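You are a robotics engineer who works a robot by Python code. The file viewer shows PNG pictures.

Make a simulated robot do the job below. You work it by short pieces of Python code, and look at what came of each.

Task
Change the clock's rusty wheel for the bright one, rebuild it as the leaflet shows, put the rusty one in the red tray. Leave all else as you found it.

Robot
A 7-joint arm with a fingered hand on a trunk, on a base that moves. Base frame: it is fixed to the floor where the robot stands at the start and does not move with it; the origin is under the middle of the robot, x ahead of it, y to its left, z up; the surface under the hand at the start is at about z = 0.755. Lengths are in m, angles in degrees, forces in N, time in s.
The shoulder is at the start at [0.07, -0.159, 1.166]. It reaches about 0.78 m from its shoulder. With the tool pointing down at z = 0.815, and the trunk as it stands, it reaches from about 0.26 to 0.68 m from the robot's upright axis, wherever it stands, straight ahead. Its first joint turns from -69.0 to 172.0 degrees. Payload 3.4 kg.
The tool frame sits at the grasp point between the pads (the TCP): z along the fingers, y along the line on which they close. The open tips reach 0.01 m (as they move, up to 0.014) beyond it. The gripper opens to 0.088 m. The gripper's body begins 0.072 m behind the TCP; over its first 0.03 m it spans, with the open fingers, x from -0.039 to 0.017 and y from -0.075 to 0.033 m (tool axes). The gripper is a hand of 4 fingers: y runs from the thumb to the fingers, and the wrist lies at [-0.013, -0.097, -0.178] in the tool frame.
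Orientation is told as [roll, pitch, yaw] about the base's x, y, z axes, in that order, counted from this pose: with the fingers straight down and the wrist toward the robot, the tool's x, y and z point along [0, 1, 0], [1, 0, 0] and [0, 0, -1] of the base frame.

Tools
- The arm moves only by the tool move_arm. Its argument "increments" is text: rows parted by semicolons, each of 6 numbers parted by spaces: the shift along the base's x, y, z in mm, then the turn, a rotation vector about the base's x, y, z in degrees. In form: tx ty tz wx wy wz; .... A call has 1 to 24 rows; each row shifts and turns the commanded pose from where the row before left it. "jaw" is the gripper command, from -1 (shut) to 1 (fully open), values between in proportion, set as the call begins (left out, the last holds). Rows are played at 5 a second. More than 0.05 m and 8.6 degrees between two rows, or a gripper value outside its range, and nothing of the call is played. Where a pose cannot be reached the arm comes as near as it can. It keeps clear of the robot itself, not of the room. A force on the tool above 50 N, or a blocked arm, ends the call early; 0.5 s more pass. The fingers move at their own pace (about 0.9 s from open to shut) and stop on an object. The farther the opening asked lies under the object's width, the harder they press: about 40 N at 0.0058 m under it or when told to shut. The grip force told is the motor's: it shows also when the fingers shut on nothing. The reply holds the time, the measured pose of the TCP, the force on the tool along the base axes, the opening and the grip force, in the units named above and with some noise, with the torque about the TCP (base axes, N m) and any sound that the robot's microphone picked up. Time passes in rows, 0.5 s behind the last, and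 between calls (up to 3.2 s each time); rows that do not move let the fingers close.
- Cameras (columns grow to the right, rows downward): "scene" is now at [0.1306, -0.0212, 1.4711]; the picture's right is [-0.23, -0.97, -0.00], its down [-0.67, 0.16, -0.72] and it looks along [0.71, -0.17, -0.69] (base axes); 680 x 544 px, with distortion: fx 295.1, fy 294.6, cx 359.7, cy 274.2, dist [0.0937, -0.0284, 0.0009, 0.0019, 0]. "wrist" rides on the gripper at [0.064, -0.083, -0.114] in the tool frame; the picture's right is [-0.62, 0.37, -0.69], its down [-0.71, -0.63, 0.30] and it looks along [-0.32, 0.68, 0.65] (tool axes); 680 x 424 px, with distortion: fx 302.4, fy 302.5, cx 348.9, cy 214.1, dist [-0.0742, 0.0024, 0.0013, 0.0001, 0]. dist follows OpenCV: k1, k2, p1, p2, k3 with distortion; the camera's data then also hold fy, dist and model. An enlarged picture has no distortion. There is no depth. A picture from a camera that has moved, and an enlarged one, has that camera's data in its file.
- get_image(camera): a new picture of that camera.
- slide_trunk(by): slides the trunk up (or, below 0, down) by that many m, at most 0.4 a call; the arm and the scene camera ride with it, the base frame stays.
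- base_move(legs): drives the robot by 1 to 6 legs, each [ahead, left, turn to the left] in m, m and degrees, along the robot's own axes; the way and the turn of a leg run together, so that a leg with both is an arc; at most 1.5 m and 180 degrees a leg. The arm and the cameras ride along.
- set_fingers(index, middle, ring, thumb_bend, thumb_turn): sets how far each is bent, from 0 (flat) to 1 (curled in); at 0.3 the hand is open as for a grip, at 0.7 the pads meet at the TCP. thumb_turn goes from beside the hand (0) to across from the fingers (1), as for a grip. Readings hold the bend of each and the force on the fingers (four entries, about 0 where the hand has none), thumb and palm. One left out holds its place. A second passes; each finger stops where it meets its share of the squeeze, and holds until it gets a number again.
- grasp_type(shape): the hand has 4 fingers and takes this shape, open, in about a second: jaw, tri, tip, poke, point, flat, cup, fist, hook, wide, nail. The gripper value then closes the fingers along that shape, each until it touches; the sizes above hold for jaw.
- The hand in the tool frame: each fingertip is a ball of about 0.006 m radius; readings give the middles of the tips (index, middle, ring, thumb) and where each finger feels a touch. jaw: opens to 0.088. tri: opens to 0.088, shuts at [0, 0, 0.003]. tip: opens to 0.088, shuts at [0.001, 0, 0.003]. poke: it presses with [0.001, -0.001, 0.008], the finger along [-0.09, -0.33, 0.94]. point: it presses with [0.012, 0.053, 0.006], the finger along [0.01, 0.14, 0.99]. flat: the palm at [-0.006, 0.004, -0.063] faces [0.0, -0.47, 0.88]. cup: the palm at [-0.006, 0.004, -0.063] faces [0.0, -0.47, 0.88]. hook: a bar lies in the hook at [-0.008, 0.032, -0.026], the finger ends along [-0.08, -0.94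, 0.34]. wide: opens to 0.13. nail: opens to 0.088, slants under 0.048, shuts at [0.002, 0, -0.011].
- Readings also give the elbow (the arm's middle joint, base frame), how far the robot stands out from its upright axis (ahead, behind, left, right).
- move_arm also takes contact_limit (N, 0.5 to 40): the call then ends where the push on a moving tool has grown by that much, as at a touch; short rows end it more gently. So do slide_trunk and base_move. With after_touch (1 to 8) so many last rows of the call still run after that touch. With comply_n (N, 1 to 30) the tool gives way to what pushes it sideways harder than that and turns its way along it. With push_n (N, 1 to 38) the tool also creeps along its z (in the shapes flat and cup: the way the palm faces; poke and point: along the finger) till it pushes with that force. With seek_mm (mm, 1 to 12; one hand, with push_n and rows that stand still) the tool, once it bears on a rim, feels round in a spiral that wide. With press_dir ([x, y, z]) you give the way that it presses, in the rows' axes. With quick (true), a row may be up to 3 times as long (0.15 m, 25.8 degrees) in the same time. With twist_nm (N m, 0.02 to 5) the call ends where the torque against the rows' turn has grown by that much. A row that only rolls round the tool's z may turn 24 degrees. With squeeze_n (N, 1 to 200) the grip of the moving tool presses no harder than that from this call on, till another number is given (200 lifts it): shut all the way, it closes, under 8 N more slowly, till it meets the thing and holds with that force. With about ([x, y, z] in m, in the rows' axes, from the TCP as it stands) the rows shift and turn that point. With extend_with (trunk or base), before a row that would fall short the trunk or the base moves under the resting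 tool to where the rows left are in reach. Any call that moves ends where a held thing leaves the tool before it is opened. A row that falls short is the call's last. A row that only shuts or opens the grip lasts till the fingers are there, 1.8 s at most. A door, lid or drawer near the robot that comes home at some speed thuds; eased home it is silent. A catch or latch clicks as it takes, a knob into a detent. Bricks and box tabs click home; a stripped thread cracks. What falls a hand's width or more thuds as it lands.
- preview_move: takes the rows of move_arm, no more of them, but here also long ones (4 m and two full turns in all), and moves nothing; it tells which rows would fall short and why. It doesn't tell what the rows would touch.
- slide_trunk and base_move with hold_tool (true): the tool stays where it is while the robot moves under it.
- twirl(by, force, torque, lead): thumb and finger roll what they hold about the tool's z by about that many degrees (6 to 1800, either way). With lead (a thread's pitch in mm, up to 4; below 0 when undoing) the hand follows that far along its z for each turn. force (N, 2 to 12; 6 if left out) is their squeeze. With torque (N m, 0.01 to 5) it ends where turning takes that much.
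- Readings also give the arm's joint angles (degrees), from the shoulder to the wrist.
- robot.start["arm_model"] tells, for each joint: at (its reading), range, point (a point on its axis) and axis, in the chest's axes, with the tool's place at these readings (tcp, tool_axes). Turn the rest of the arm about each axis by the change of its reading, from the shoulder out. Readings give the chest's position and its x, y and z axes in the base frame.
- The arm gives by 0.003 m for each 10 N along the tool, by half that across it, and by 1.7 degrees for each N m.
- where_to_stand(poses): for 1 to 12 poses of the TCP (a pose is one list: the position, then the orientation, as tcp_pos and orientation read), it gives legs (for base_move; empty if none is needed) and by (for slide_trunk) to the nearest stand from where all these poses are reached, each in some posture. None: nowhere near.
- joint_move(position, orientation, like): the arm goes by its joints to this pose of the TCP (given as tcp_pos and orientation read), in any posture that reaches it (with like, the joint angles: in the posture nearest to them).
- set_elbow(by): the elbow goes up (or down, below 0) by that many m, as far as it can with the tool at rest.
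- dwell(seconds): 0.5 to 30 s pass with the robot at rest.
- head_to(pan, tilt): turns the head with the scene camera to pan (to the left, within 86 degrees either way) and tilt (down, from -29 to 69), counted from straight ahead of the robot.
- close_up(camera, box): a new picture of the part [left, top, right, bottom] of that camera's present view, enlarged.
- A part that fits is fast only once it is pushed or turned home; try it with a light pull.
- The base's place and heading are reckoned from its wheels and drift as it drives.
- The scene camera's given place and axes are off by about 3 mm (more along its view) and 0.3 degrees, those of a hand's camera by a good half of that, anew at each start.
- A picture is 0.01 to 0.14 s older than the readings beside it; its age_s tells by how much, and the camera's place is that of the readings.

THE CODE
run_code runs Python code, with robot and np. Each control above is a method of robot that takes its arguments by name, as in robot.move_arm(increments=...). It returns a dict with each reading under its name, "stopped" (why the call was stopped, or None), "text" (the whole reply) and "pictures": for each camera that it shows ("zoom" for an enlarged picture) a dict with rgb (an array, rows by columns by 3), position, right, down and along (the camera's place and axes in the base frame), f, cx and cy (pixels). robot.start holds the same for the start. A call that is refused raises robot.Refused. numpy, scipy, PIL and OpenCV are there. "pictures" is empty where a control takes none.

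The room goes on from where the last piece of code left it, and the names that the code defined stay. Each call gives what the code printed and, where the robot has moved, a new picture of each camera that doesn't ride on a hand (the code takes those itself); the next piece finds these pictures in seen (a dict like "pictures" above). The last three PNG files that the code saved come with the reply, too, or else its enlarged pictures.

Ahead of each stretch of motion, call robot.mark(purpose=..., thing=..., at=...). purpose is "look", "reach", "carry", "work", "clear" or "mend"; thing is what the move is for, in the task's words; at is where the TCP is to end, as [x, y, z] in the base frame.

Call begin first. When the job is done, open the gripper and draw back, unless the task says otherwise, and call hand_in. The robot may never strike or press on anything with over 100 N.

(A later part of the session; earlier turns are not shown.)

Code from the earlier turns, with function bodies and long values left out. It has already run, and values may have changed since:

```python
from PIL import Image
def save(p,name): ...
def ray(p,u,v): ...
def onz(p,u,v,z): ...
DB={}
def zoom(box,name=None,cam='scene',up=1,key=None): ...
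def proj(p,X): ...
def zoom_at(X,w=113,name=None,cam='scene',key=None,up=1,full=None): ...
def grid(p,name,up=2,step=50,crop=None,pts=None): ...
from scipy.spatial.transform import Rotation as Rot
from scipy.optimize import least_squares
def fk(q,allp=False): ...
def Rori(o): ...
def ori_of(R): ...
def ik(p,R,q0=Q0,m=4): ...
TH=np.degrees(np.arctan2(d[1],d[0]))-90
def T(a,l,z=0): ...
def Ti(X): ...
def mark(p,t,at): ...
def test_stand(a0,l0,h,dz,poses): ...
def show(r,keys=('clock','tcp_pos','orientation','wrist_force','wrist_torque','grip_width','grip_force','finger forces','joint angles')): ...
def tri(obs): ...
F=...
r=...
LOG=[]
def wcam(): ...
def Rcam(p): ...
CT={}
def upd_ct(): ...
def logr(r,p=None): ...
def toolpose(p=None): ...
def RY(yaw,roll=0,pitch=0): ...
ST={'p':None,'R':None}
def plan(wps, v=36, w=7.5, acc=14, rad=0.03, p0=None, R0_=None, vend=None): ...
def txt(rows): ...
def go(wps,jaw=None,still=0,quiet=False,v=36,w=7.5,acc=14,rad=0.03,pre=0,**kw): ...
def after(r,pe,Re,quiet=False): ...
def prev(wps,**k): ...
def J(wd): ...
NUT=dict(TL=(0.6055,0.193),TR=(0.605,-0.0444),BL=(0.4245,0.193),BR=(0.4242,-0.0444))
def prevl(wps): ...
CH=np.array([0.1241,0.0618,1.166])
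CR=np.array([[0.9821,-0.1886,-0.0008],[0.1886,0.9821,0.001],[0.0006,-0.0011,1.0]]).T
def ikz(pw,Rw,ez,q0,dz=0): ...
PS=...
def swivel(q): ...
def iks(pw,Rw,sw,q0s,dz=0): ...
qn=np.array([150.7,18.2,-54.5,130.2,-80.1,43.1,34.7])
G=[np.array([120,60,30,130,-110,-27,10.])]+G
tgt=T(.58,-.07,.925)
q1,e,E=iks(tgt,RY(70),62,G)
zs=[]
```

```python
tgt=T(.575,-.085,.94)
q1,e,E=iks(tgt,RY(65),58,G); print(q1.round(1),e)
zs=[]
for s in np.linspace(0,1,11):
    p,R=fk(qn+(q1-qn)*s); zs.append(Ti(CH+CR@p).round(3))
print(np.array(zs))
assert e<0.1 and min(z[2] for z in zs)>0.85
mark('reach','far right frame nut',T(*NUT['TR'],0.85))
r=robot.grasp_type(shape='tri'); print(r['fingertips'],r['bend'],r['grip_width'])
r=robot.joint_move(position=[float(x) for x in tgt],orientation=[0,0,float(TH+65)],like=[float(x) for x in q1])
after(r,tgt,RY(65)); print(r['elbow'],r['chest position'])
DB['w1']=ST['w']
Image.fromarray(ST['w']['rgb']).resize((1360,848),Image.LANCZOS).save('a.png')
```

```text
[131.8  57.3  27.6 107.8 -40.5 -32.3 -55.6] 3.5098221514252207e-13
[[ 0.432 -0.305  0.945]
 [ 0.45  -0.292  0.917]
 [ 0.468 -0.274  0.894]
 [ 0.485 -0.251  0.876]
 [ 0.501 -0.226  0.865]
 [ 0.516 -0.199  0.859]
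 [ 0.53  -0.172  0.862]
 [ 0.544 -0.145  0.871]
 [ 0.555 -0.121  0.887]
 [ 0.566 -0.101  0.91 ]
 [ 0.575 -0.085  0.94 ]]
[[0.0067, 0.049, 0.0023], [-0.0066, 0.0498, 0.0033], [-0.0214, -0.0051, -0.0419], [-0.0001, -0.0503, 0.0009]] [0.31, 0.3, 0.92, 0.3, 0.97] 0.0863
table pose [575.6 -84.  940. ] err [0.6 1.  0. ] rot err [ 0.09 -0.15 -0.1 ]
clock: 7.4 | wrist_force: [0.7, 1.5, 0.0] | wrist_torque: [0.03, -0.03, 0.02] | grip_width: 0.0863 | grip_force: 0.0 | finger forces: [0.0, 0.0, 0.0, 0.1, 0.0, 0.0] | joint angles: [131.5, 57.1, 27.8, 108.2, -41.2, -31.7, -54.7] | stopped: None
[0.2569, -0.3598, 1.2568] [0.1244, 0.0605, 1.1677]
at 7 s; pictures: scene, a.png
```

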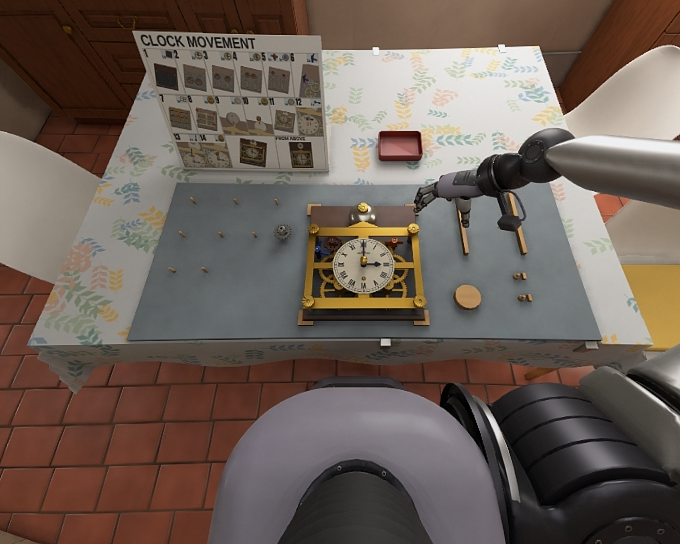

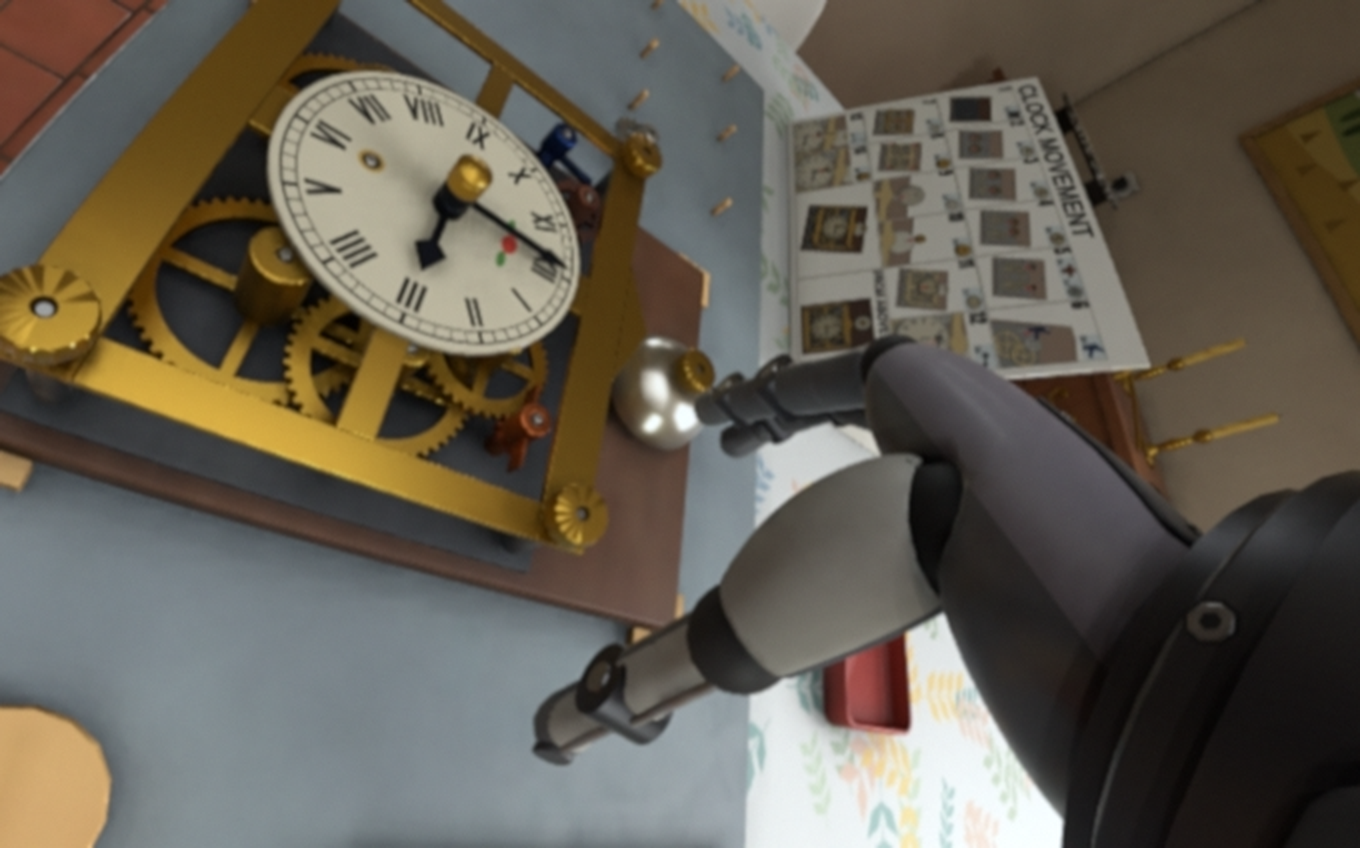

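```python
w=DB['w1']
zoom([0,110,170,216],cam='wrist',key='w1_br'); zoom([220,180,390,286],cam='wrist',key='w1_tr'); zoom([160,40,350,158],cam='wrist',key='w1_c')
zoom([298,198,411,288],key='s3_tl'); zoom([322,198,435,288],key='s3_tr'); zoom([324,240,437,330],key='s3_br');zoom([294,240,407,330],key='s3_bl')
print({k:v for k,v in DB['s3_tl'].items() if k!='rgb'}); print({k:v for k,v in DB['s2_tl'].items() if k!='rgb'})
grid(DB['w1_br'],'a.png');grid(DB['w1_tr'],'b.png');grid(DB['w1_c'],'c.png')
```

```text
{'position': array([0.2318, 0.0394, 1.4446]), 'right': array([-0.1883, -0.9821, -0.0015]), 'down': array([-0.8972,  0.1726, -0.4065]), 'along': array([ 0.3995, -0.0752, -0.9137]), 'f': 1781.8, 'cx': 371.4, 'cy': 460.0, 'age_s': 0.092}
{'position': array([0.2323, 0.0399, 1.4429]), 'right': array([-0.1882, -0.9821, -0.001 ]), 'down': array([-0.8974,  0.1723, -0.4062]), 'along': array([ 0.3991, -0.0756, -0.9138]), 'f': 1781.8, 'cx': 371.4, 'cy': 460.0, 'age_s': 0.097}
at 7 s; pictures: a.png, b.png, c.png
```

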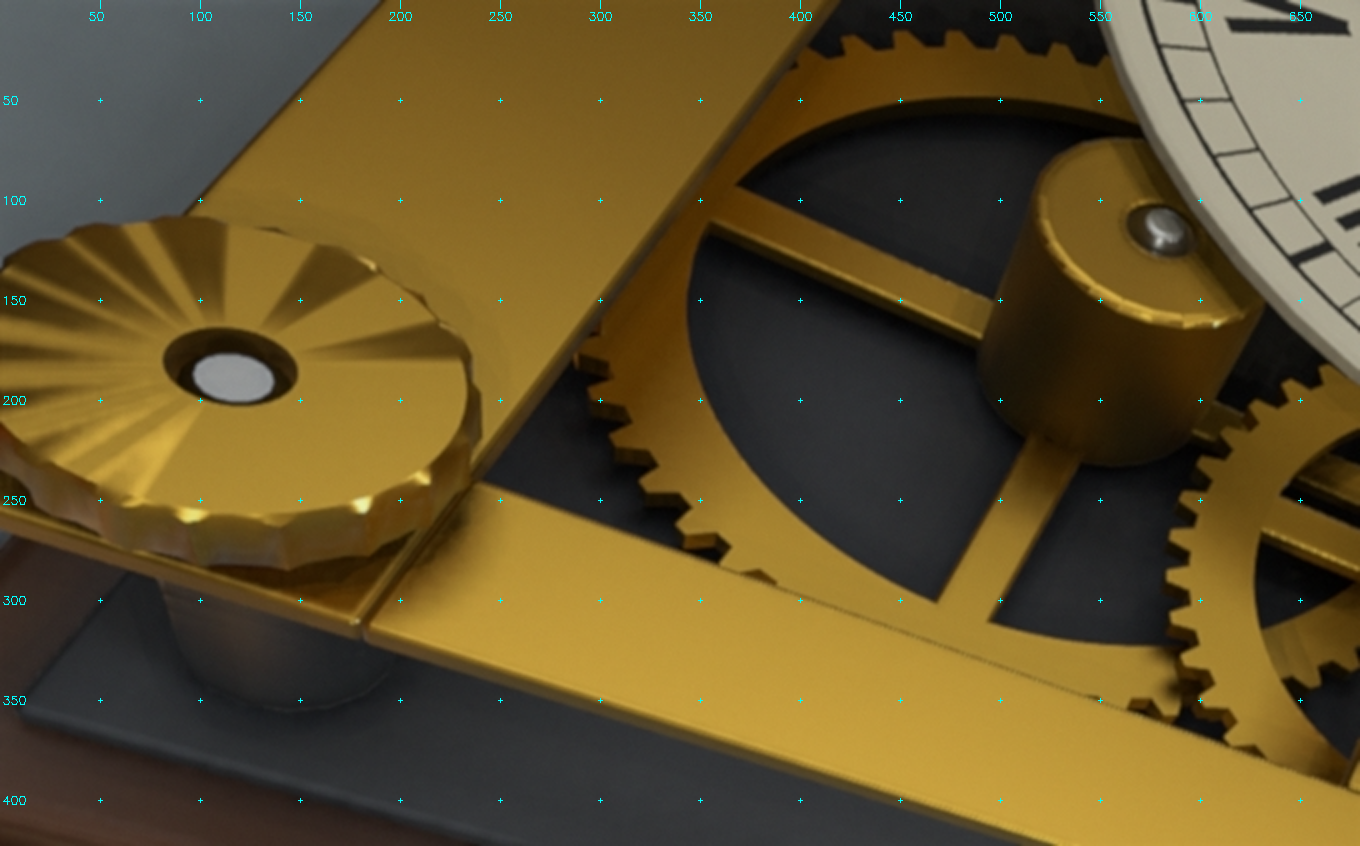

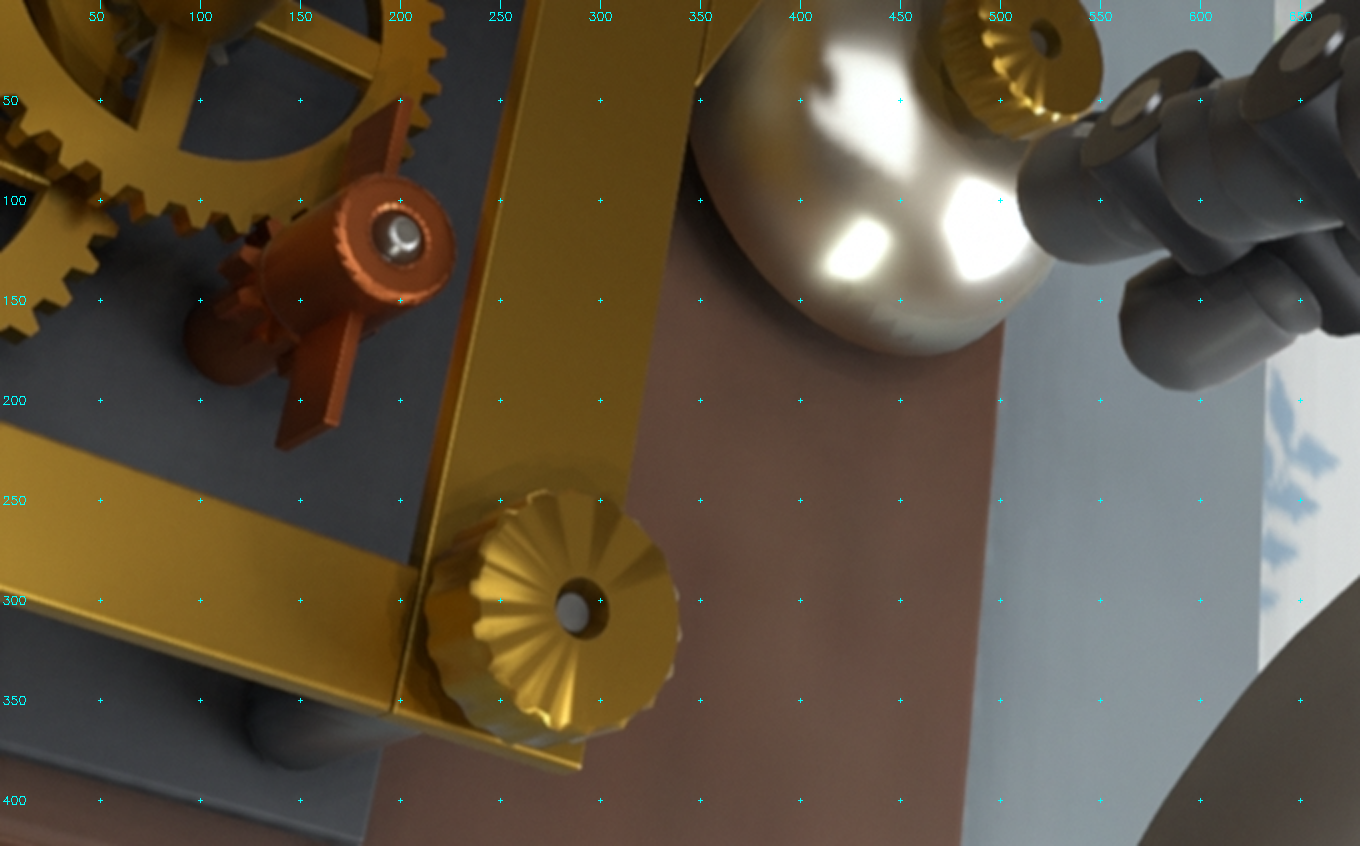

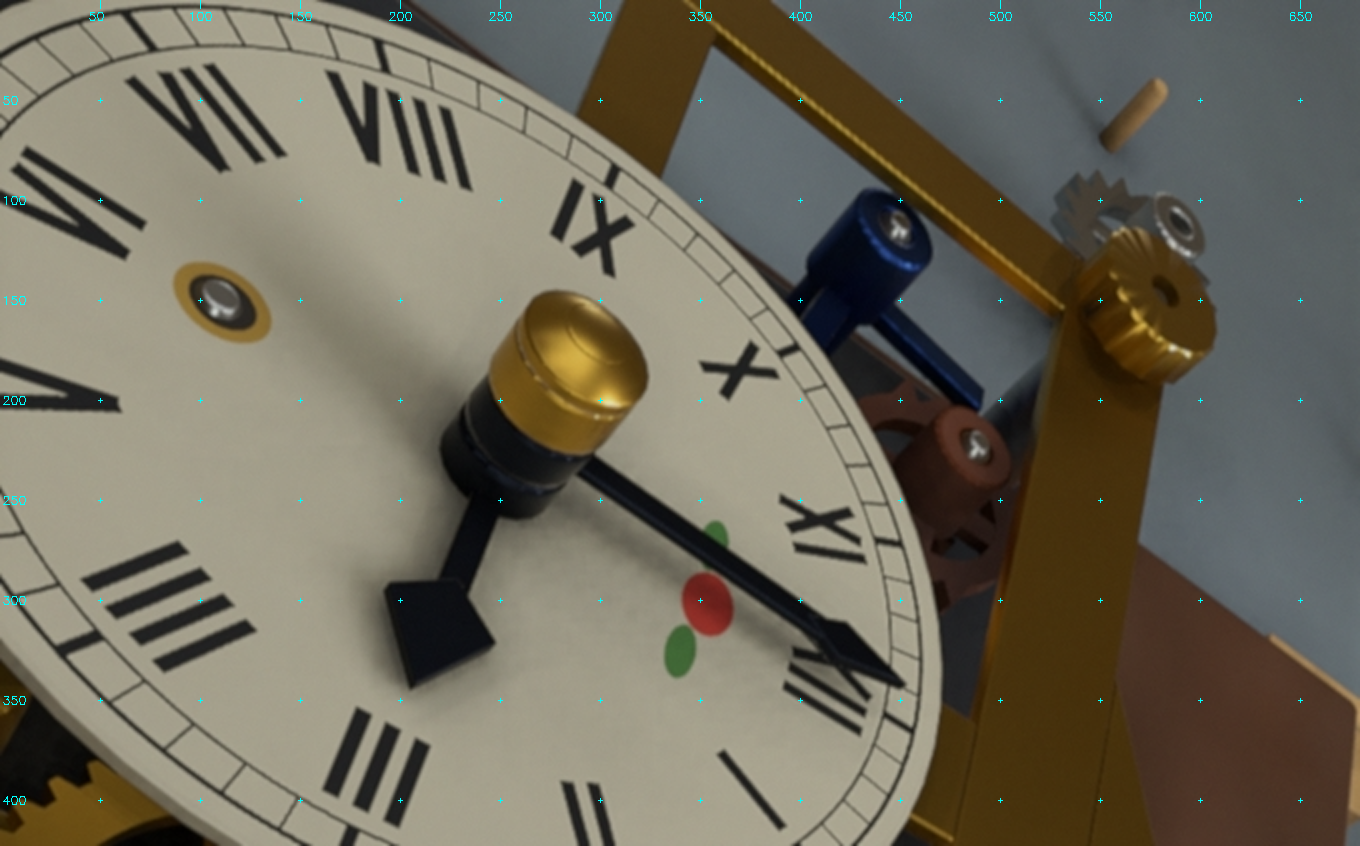

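```python
OBS={k:list(v) for k,v in F.items()}
def add(n,k,u,v): OBS.setdefault(n,[]).append((k,u,v))
add('nutBR','s2_br',579.5,365); add('nutBR','w1_br',115,182.7); add('nutBL','s2_bl',82,365); add('nutBL','s0_bl',84,311.5)
add('studBR','s2_br',579,367); add('studBR','w1_br',116.7,189)
add('nutTR','s2_tr',553,179); add('nutTR','s0_top',647.5,168); add('nutTR','w1_tr',290.5,304)
add('studTR','s2_tr',552.5,182.3); add('studTR','w1_tr',286,305)
add('flypin','w1_tr',201.5,116); add('bellnut','w1_tr',522.5,19.5)
add('barrelR','w1_br',580,113); add('barrelR','s2_br',389.5,265.5)
for n,(u,v) in dict(nutTL=(582.5,145),rustypin=(490,222),anchorpin=(450,113),dialpin=(111,148.5),brighthub=(590,110),p6top=(579.5,44),p6bot=(554.5,71),htip=(205,344),mtip=(453,342.5),cap=(293.5,174),dialIX=(306,86.5)).items(): add(n,'w1_c',u,v)
add('greenR','w1_c',340,325.5); add('greenR','s2_tl',421.5,329); add('greenR','s0_top',394.5,313)
add('fTRout','w1_tr',290.5,383); add('fTRin','w1_tr',208.5,284); add('fTRin','s2_tr',540,225.5)
del OBS['fTRout']
CAL={'s':np.zeros(6),'w':np.zeros(6),'o':np.zeros(3)}
def corr(p,kind,cal=None,old=False):
    cal=cal or CAL
    R=Rcam(p); c=cal[kind]; pos=np.array(p['position'])+R@c[:3]; R=R@Rot.from_rotvec(c[3:]).as_matrix()
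    if old:
        Rz=Rot.from_rotvec([0,0,cal['o'][2]]).as_matrix(); pos=Rz@pos+np.r_[cal['o'][:2],0]; R=Rz@R
    q=dict(p); q.update(position=pos,right=R[:,0],down=R[:,1],along=R[:,2]); return q
def C(k,cal=None):
    if isinstance(k,str): return corr(DB[k],k[0].lower(),cal,old=k[:2].lower() in('s0','s1','w0'))
    return corr(k,'w' if k['rgb'].shape[0]<480 else 's',cal)
def bundle(verbose=True):
    names=[n for n in OBS if len(OBS[n])>=2]; keys=sorted({o[0] for n in names for o in OBS[n]})
    X0=np.array([tri([(C(k),u,v) for k,u,v in OBS[n]])[0] for n in names])
    def unpack(x): return {'s':np.r_[x[:3]*1e-3,np.radians(x[3:6])],'w':np.r_[x[6:9]*1e-3,np.radians(x[9:12])],'o':np.r_[x[12:14]*1e-3,np.radians(x[14])]},x[15:].reshape(-1,3)*1e-3
    sig=np.array([2.5,2.5,4,.25,.25,.25,1.5,1.5,2,.15,.15,.15,4,4,.4])
    def f(x):
        cal,X=unpack(x); cams={k:C(k,cal) for k in keys}; res=[]
        for i,n in enumerate(names):
            for k,u,v in OBS[n]: res.append((proj(cams[k],X[i])[0]-[u-.25,v-.25])/(0.7 if k[0]=='s' else 1.2))
        return np.r_[np.concatenate(res),x[:15]/sig]
    x0=np.r_[CAL['s'][:3]*1e3,np.degrees(CAL['s'][3:]),CAL['w'][:3]*1e3,np.degrees(CAL['w'][3:]),CAL['o'][:2]*1e3,np.degrees(CAL['o'][2]),X0.ravel()*1e3]
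    s=least_squares(f,x0,loss='soft_l1'); cal,X=unpack(s.x); CAL.update(cal)
    cov=np.linalg.inv(s.jac.T@s.jac); sd=np.sqrt(np.diag(cov))
    print('cal',s.x[:15].round(2),'\nsd ',sd[:15].round(2),'rms',np.sqrt(np.mean(s.fun**2)).round(2))
    j=0
    for i,n in enumerate(names):
        LM[n]=X[i]; m=len(OBS[n]); e=np.linalg.norm(s.fun[j:j+2*m].reshape(-1,2),axis=1); j+=2*m
        if verbose: print(n,(Ti(X[i])*1000).round(1),sd[15+3*i:18+3*i].round(1),e.round(1))
LM={}
bundle()
```

```text
cal [ 0.54  0.43  3.29  0.06 -0.03 -0.01  0.62 -0.09  0.27 -0.   -0.03  0.04
 -0.58 -0.11 -0.16] 
sd  [2.01 1.74 2.56 0.16 0.19 0.12 1.52 1.45 1.83 0.14 0.14 0.13 0.91 0.86
 0.08] rms 0.61
nutTL [608.9 193.3 843.6] [2.8 2.3 2.8] [0.6 0.5 0.2]
bellnut [682.1  74.3 827.8] [3.1 1.9 3. ] [0.3 0.2 0.1]
rustypin [588.7 149.4 824.4] [2.6 2.2 2.9] [0.9 0.8 0.1]
anchorpin [565.  185.4 823.9] [2.5 2.4 2.9] [0.5 0.5 0.1]
flypin [587.9  -1.2 825. ] [2.4 1.7 2.9] [0.6 0.6 0. ]
dialpin [482.4  74.  834. ] [1.9 1.9 2.6] [0.5 0.4 0.5]
pedi [638.9  74.1 828.9] [3.5 1.9 4.1] [0. 0.]
cap [518.8  73.7 862.8] [2.1 1.8 2.5] [2.1 0.4 5.7]
htip [517.5  33.7 835.4] [2.  1.8 2.6] [0.5 0.1 0.5]
mtip [578.3  73.9 841.3] [2.4 1.9 2.7] [1.3 1.6 1.3]
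fTLin [595.9 189.6 830.3] [3.5 2.4 4.3] [0.2 0.2]
xbarL [525.7 189.5 827.9] [3.3 2.4 4.8] [1.1 1.1]
blockTL [734.3 226.2 770.8] [5.2 2.7 5.5] [0. 0.]
dialIX [517.5 137.9 833.5] [2.2 2.1 2.7] [1.2 0.6 0.6]
dialIII [517.3  10.3 833.8] [2.4 1.8 3.5] [0.1 0. ]
brighthub [634.4 281.8 803.3] [3.3 2.9 3.2] [0.5 0.4 0.2]
p6top [635.4 358.1 781.3] [3.5 3.5 3.5] [0.2 0.2 0.3]
p6bot [635.  358.2 759.9] [3.6 3.6 3.7] [0.4 0.1 1. ]
p3top [739.2 311.3 784.2] [5.8 3.4 5.9] [0.1 0. ]
p3bot [739.2 311.6 762.6] [5.8 3.5 6.1] [0.1 0.1]
nutBR [426.4 -44.9 844.6] [1.6 1.6 2.5] [0. 0.]
nutBL [426.7 193.2 844.3] [2.1 2.4 3.6] [0.4 0.3]
studBR [426.5 -45.  842.6] [1.6 1.6 2.5] [0.5 0.3]
nutTR [608.6 -45.  843.4] [2.5 1.6 2.8] [0.5 0.7 0.1]
studTR [608.1 -45.1 842.1] [2.5 1.6 2.8] [0.7 0.6]
barrelR [471.9  18.2 825.4] [1.8 1.8 2.7] [0.7 0.7]
greenR [547.5  63.5 833.2] [2.2 1.8 2.7] [0.4 0.3 0. ]
fTRin [595.9 -41.3 829.5] [2.4 1.6 2.9] [0.2 0.2]
at 7 s; pictures: none, as the robot has not moved
```

```python
def Wz(X,key,name=None,w=120):
    p=zoom_at(X,w=w,cam='wrist',key=key,full=ST['w']); return p
def Sz(X,key,w=113): return zoom_at(X,w=w,cam='scene',key=key)
YN=70
X=LM['nutTR']
r=go([(np.r_[X[:2],0.872],RY(YN))],jaw=J(0.044),v=28,still=1)
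print(r['fingertips'],r['elbow'])
Wz(X,'w2_tr',w=140); Sz(X,'s4_tr')
DB['w2']=ST['w']
zoom([130,0,330,125],cam='wrist',key='w2_c')
def tips(r,w=None):
    tp,Rt=toolpose(w or ST['w']); return np.array([tp+Rt@np.array(t) for t in r['fingertips']])
grid(DB['w2_tr'],'a.png',pts=proj(C('w2_tr'),np.vstack([tips(r),X])));grid(DB['s4_tr'],'b.png',pts=proj(C('s4_tr'),np.vstack([tips(r),X])));grid(DB['w2_c'],'c.png',pts=proj(C('w2_c'),np.array(list(LM.values()))))
```

```text
table pose [609.8 -44.1 872.1] err [1.2 0.9 0.1] rot err [ 0.08 -0.16 -0.08]
clock: 8.8 | wrist_force: [-0.6, 0.5, -0.1] | wrist_torque: [0.01, 0.0, 0.01] | grip_width: 0.042 | grip_force: 0.2 | finger forces: [0.0, 0.0, 0.1, 0.1, 0.0, 0.0] | joint angles: [109.7, 46.8, 39.8, 95.3, -35.1, -27.9, -65.0] | stopped: None
   > joints allow a turn about the tool's z of: [90.0, -140.0]
[[0.0069, 0.0281, 0.0024], [-0.0072, 0.0284, 0.0032], [-0.0215, -0.0056, -0.0468], [-0.0001, -0.0274, 0.0014]] [0.3221, -0.3322, 1.2165]
at 9 s; pictures: scene, a.png, b.png, c.png
```

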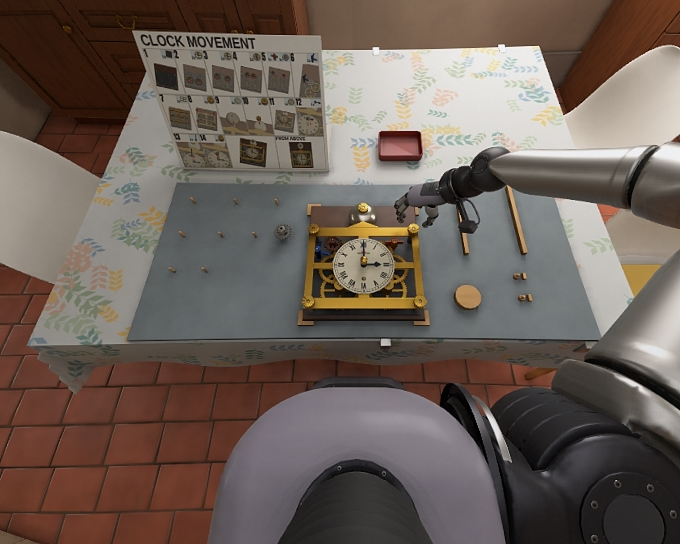

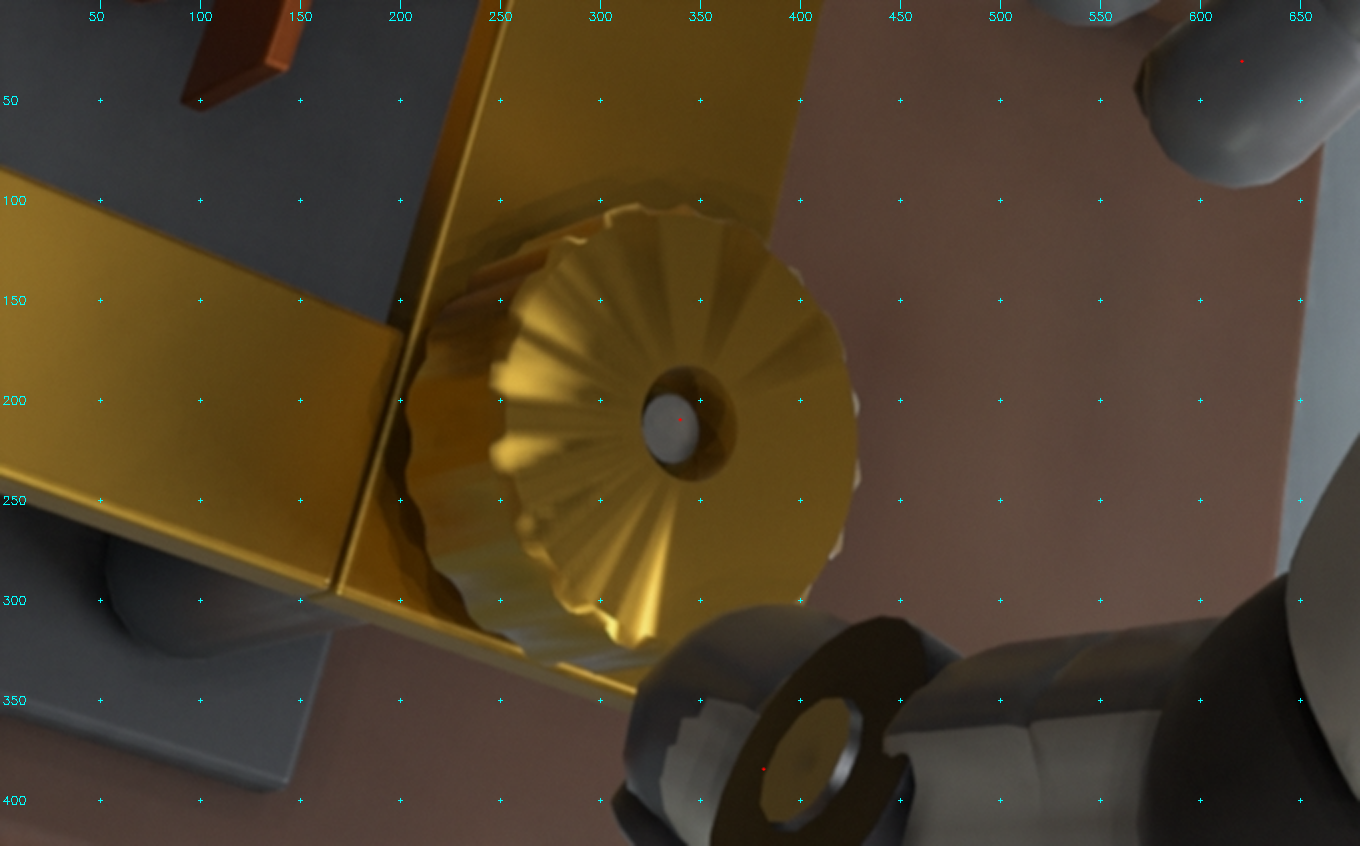

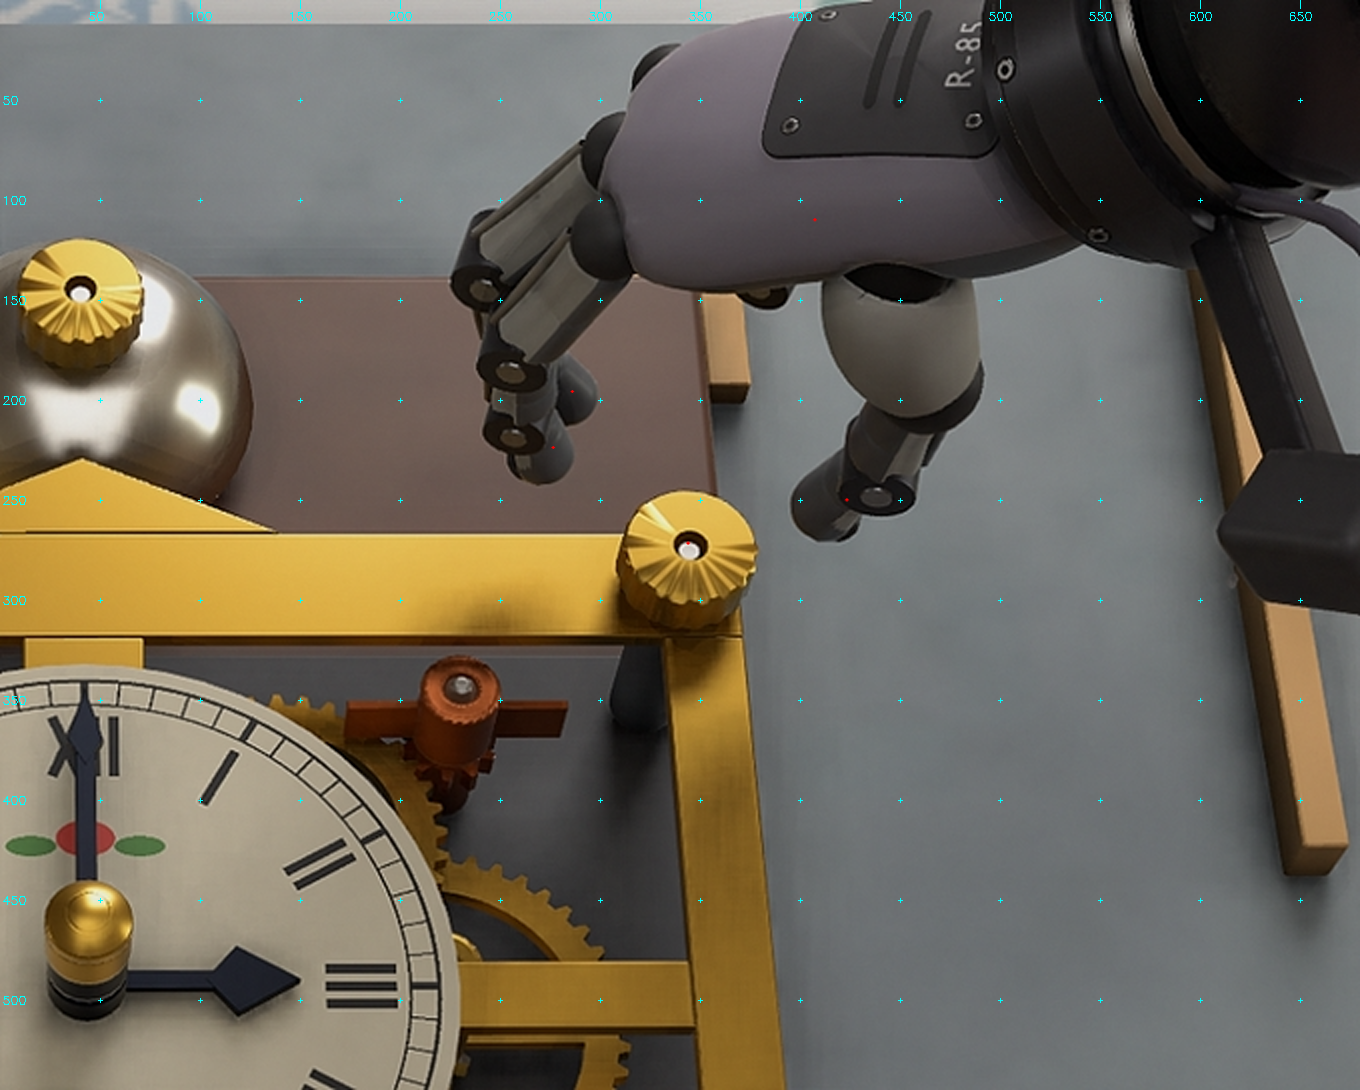

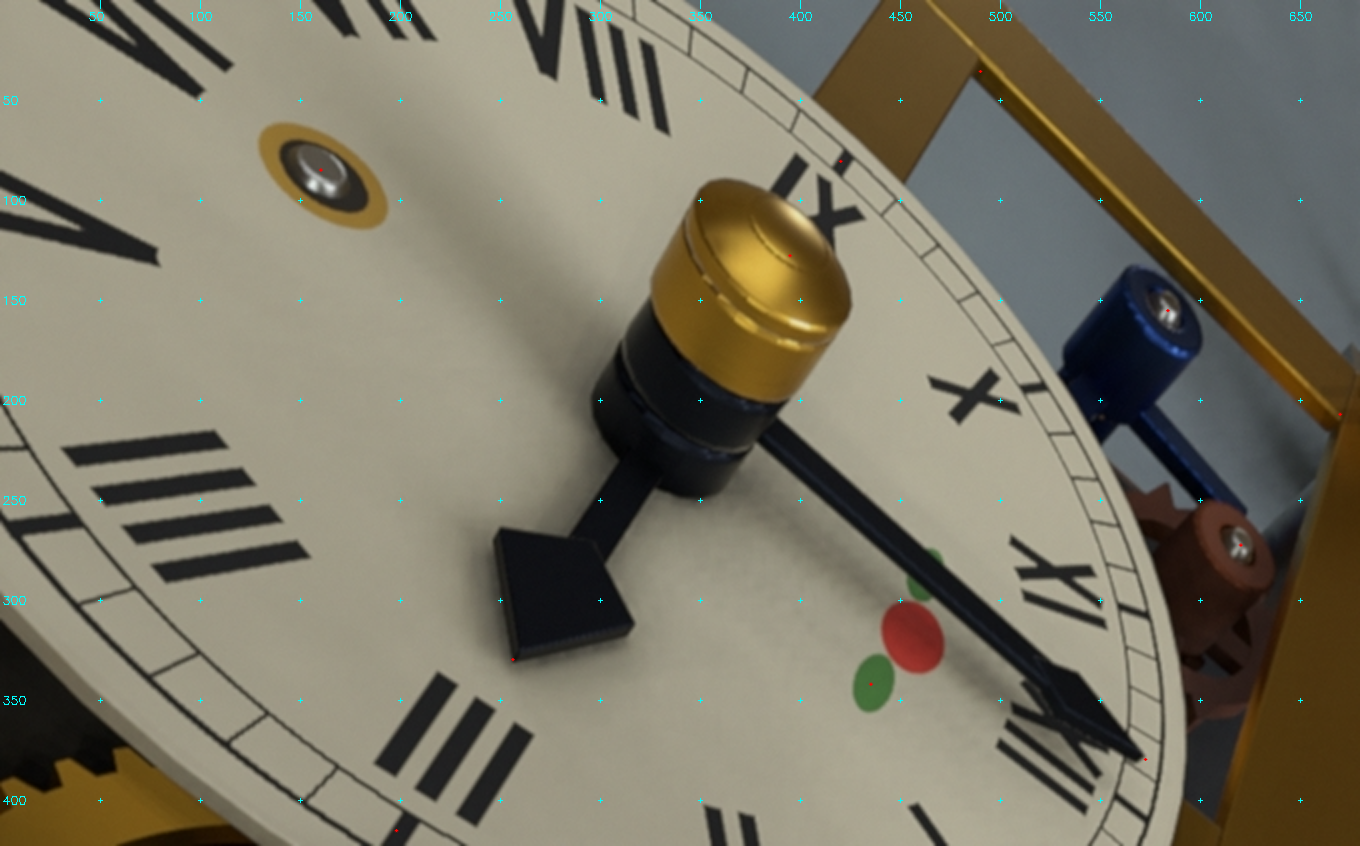

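```python
r=ST['last']; TP=tips(r)
Wz((TP[0]+TP[3])/2,'w2_f',w=170)
grid(DB['w2_f'],'a.png',pts=proj(C('w2_f'),TP))
grid(DB['s4_tr'],'b.png',up=6,step=10,crop=(230,160,450,290),pts=proj(C('s4_tr'),TP))
upd_ct(); print(CT['t'],CT['sd'],len(LOG))
for (tp,o,cp,Rc) in LOG: print(((Rc@CT['R'].T).T@(cp-tp)*1000).round(2))
```

```text
[ 0.06491246 -0.0840846  -0.11359432] [0.00043106 0.00066231 0.00085931] 4
[  65.59  -83.63 -112.7 ]
[  64.68  -85.23 -114.54]
[  64.43  -83.7  -114.36]
[  64.95  -83.78 -112.78]
at 9 s; pictures: a.png, b.png
```

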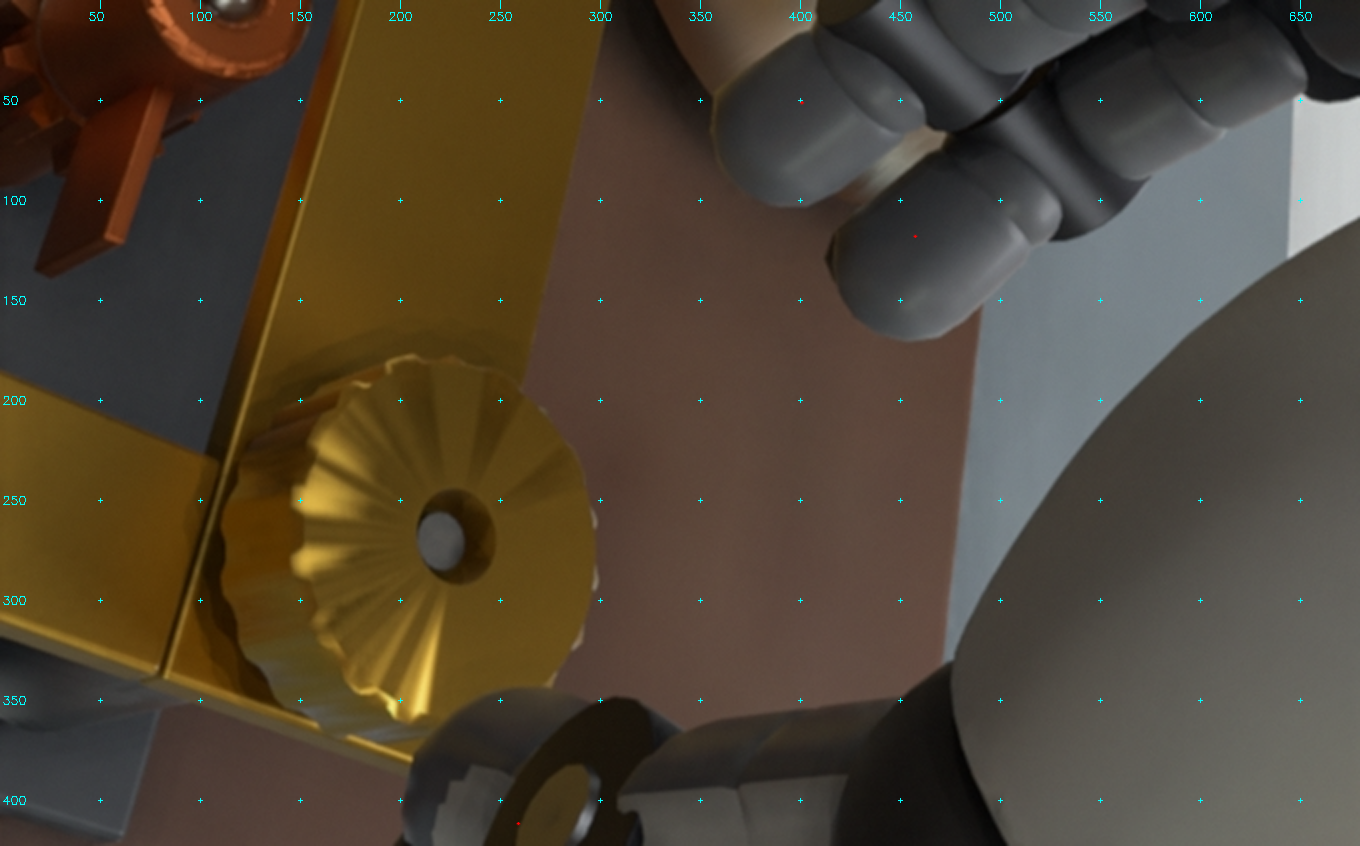

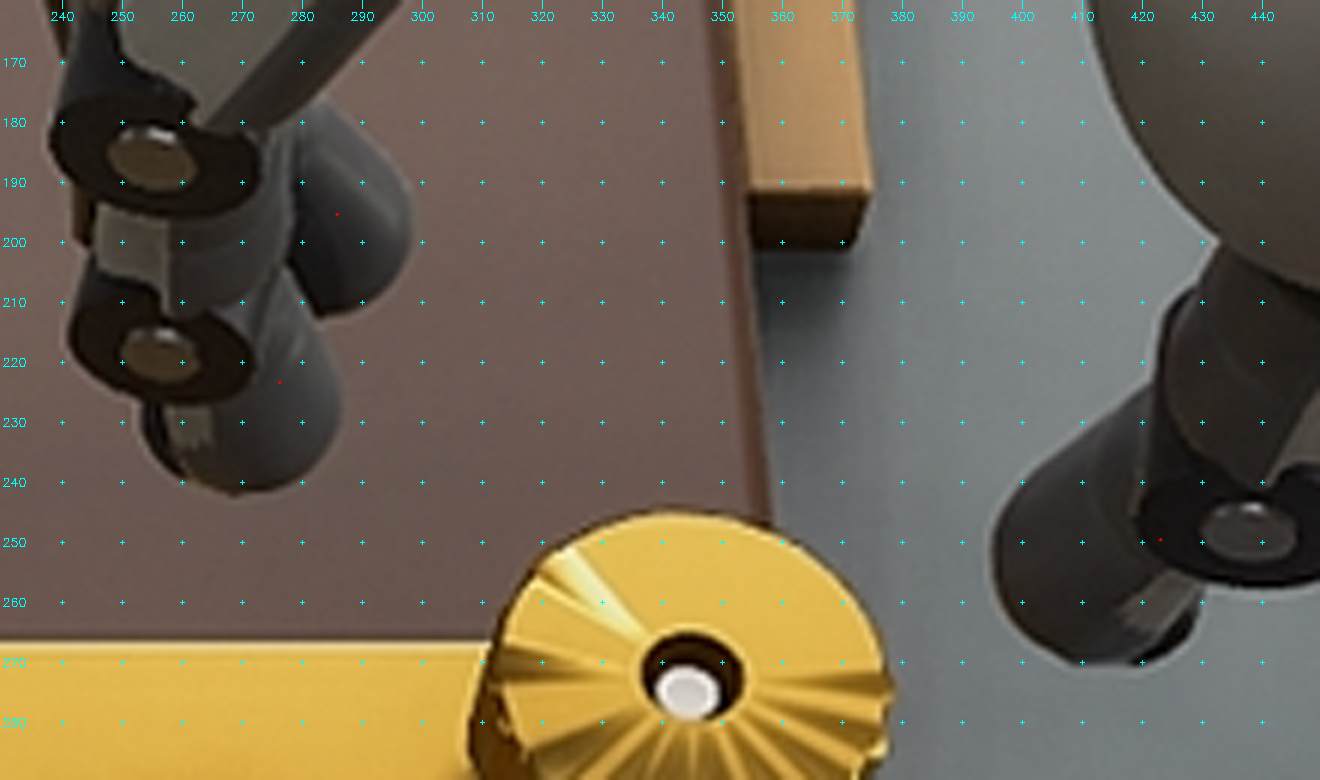

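```python
CT['t']=np.array([0.0642,-0.0831,-0.1137])
FO=[]  # (key, toolpose, tip in tool, finger index, u, v)
def addf(key,wkey,r,i,u,v): FO.append((key,toolpose(DB[wkey]),np.array(r['fingertips'][i]),i,u,v))
r=ST['last']
for i,(u,v) in {0:(270.5,226),1:(282.5,196.5),3:(413,252.3)}.items(): addf('s4_tr','w2',r,i,u+.25,v+.25)
for i,(u,v) in {0:(397,63),1:(455,130),3:(257,398)}.items(): addf('w2_f','w2',r,i,u,v)
add('nutTR','w2_tr',344.5,211.5); add('studTR','w2_tr',335,214); add('fTRin','w2_tr',202,166)
add('nutTR','s4_tr',345.2,272); add('studTR','s4_tr',344.4,275.2)
for n,(u,v) in dict(dialpin=(161,83.5),greenR=(437,341.5),htip=(257,329),mtip=(572,379),anchorpin=(584,154),rustypin=(620.5,271),dialIX=(422,80.5),dialIII=(198.5,416)).items(): add(n,'w2_c',u,v)
OBS['cap']=[o for o in OBS['cap'] if o[0]!='w1_c']
FP=np.zeros(3)
def bundle(verbose=True,only=None):
    names=[n for n in OBS if len(OBS[n])>=2]; keys=sorted({o[0] for n in names for o in OBS[n]}|{o[0] for o in FO})
    X0=np.array([tri([(C(k),u,v) for k,u,v in OBS[n]])[0] for n in names])
    def unpack(x): return {'s':np.r_[x[:3]*1e-3,np.radians(x[3:6])],'w':np.r_[x[6:9]*1e-3,np.radians(x[9:12])],'o':np.r_[x[12:14]*1e-3,np.radians(x[14])]},x[18:].reshape(-1,3)*1e-3
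    sig=np.array([2.5,2.5,4,.25,.25,.25,1.5,1.5,2,.15,.15,.15,4,4,.4,1.5,1.5,.7])
    def f(x):
        cal,X=unpack(x); cams={k:C(k,cal) for k in keys}; res=[]
        for i,n in enumerate(names):
            for k,u,v in OBS[n]: res.append((proj(cams[k],X[i])[0]-[u-.25,v-.25])/(0.7 if k[0]=='s' else 1.5))
        for k,(tp,Rt),t,i,u,v in FO:
            t=t+1e-3*np.array([0,x[15] if i==3 else -x[15],x[17]])
            res.append((proj(cams[k],tp+Rt@t)[0]-[u-.25,v-.25])/(1.0 if k[0]=='s' else 3))
        return np.r_[np.concatenate(res),x[:18]/sig]
    x0=np.r_[CAL['s'][:3]*1e3,np.degrees(CAL['s'][3:]),CAL['w'][:3]*1e3,np.degrees(CAL['w'][3:]),CAL['o'][:2]*1e3,np.degrees(CAL['o'][2]),FP,X0.ravel()*1e3]
    s=least_squares(f,x0,loss='soft_l1'); cal,X=unpack(s.x); CAL.update(cal); FP[:]=s.x[15:18]
    cov=np.linalg.inv(s.jac.T@s.jac); sd=np.sqrt(np.diag(cov))
    print('cal',s.x[:18].round(2),'\nsd ',sd[:18].round(2),'rms',np.sqrt(np.mean(s.fun**2)).round(2))
    j=0
    for i,n in enumerate(names):
        LM[n]=X[i]; m=len(OBS[n]); e=np.linalg.norm(s.fun[j:j+2*m].reshape(-1,2),axis=1); j+=2*m
        if verbose and (only is None or n in only): print(n,(Ti(X[i])*1000).round(1),sd[18+3*i:21+3*i].round(1),e.round(1))
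    print('fingers',s.fun[j:j+2*len(FO)].round(1))
bundle()
print(Ti(toolpose()[0])*1000,Ti(ST['p'])*1000)
```

```text
cal [ 1.82  0.61  4.02  0.04  0.18 -0.05 -0.73 -1.15 -3.34 -0.19  0.18 -0.13
 -0.11  0.09 -0.09  1.15  0.    0.02] 
sd  [2.32 1.65 2.13 0.15 0.19 0.13 0.61 0.65 1.03 0.1  0.09 0.15 0.88 0.82
 0.08 0.29 1.5  0.67] rms 0.57
nutTL [605.8 188.7 847.1] [0.9 0.8 1.3] [0.7 0.5 0.1]
bellnut [678.1  70.6 832.1] [1.  0.5 1.3] [0.2 0.2 0. ]
rustypin [585.7 145.1 828.2] [0.7 0.7 1.2] [0.8 0.8 0.1 0.3]
anchorpin [562.3 180.9 827.4] [0.7 0.8 1.2] [0.6 0.3 0.1 0.3]
flypin [584.6  -4.2 829.4] [0.7 0.4 1.2] [0.6 1.  0.3]
dialpin [480.5  70.4 837.4] [0.6 0.6 1.1] [0.4 0.5 0.5 0.3]
pedi [635.9  70.4 832.4] [2.2 0.6 3.1] [0.1 0.1]
cap [516.   70.2 867.6] [1.8 0.6 3.1] [0.9 0.9]
htip [515.2  30.4 839.2] [0.6 0.5 1.1] [0.5 0.3 1.  0.3]
mtip [575.3  70.2 845. ] [0.7 0.6 1.1] [1.3 2.2 1.3 1.2]
fTLin [593.1 185.1 833.7] [2.2 0.8 3.3] [0.2 0.2]
xbarL [523.4 185.  831.4] [2.3 0.9 4. ] [1.1 1.1]
blockTL [730.3 221.1 774.6] [3.7 1.1 4.5] [0. 0.]
dialIX [515.4 133.9 836.6] [0.6 0.7 1.1] [1.  0.5 0.8 0.5]
dialIII [515.    7.2 837.4] [0.6 0.5 1.1] [0.1 0.2 0.3]
brighthub [631.2 276.4 806.8] [1.2 1.1 1.6] [0.5 0.4 0.2]
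p6top [632.3 352.1 784.6] [1.4 1.5 1.8] [0.3 0.3 0.3]
p6bot [631.9 352.1 763.2] [1.4 1.6 1.9] [0.3 0.1 1.5]
p3top [735.  305.4 788. ] [4.2 1.7 4.9] [0.1 0.1]
p3bot [735.  305.6 766.6] [4.2 1.8 5.1] [0.1 0.1]
nutBR [424.8 -47.4 848.6] [0.7 0.6 1.2] [0.3 0.2]
nutBL [425.1 188.8 847.7] [1.3 1.  2.8] [0.4 0.4]
studBR [424.9 -47.6 846.6] [0.7 0.6 1.3] [0.8 0.5]
nutTR [604.8 -47.7 848.2] [0.6 0.3 1.1] [0.6 1.  0.6 0.5 1.3]
studTR [604.5 -47.8 846.7] [0.7 0.3 1.1] [0.6 0.4 0.8 1.2]
barrelR [469.9  15.1 829.4] [0.7 0.6 1.2] [0.9 0.7]
greenR [544.9  60.  837. ] [0.6 0.5 1.1] [0.3 0.1 0.  0.3]
fTRin [592.6 -44.  834.2] [0.6 0.3 1.2] [0.8 0.3 0.6]
fingers [ 1.7  0.1 -0.7  1.6  0.3 -1.5 -0.7 -0.8 -1.4 -1.2  2.   1.4]
[608.48125207 -45.01563434 871.97949377] [608.59958627 -44.98359705 872.        ]
at 9 s; pictures: none, as the robot has not moved
```

```python
def tcp_for(X,R,z,off=(0,0.001)): 
    p=np.array(X,float)-R@np.array([off[0],off[1],0]); p[2]=z; return p
def intool(X,w=None):
    tp,Rt=toolpose(w or ST['w']); return (Rt.T@(np.array(X)-tp)*1000).round(2)
def grip(jaw=-1,n=3,sq=None,quiet=False):
    kw={} if sq is None else dict(squeeze_n=sq)
    r=robot.move_arm(increments=txt(np.zeros((n,6))),jaw=jaw,**kw); after(r,ST['p'],ST['R'],quiet); 
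    if not quiet: print('   tips',r['fingertips'])
    return r
X=LM['nutTR']
r=go([(tcp_for(X,RY(YN),0.845),RY(YN))],v=14,acc=8)
print(intool(X))
if abs(r['wrist_force'][2])<2.5:
    r=grip(-1,3,12)
    DB['w3']=ST['w']; Wz(X,'w3_tr',w=150); Sz(X,'s5_tr')
    grid(DB['w3_tr'],'a.png',pts=proj(C('w3_tr'),np.vstack([tips(r),X])));grid(DB['s5_tr'],'b.png',up=4,step=20,crop=(200,150,500,380),pts=proj(C('s5_tr'),np.vstack([tips(r),X])))
```

```text
table pose [603.7 -48.4 846.4] err [-0.8  0.3  1.4] rot err [ 0.17 -0.14 -0.04]
clock: 10.0 | wrist_force: [-0.3, -0.8, -0.4] | wrist_torque: [-0.01, 0.01, 0.0] | grip_width: 0.0433 | grip_force: 0.1 | finger forces: [0.0, 0.1, 0.1, 0.0, 0.0, 0.0] | joint angles: [105.1, 47.0, 40.9, 93.7, -34.8, -26.1, -67.9] | stopped: None
   > joints allow a turn about the tool's z of: [100.0, -140.0]
[-0.81  0.99 -1.88]
table pose [603.5 -47.9 846. ] err [-1.   0.8  1. ] rot err [ 0.18 -0.13 -0.03]
clock: 12.3 | wrist_force: [1.1, 0.7, 0.0] | wrist_torque: [0.01, -0.02, -0.02] | grip_width: 0.0172 | grip_force: 12.0 | finger forces: [6.8, 6.1, 0.0, 0.0, 10.6, 0.0] | joint angles: [105.0, 47.0, 40.9, 93.8, -34.8, -26.0, -68.0] | stopped: None
   > mean force: [0.48, 0.65, 0.31]
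   > touch: [[0.0058, 0.0122, 0.0038], [-0.0064, 0.0108, 0.0029], -, [0.0001, -0.0122, 0.0022]]
   > joints allow a turn about the tool's z of: [100.0, -140.0]
   tips [[0.0079, 0.0154, 0.0038], [-0.0084, 0.0136, 0.0037], [-0.0212, -0.0061, -0.0516], [-0.0003, -0.0161, 0.0032]]
at 12 s; pictures: scene, a.png, b.png
```

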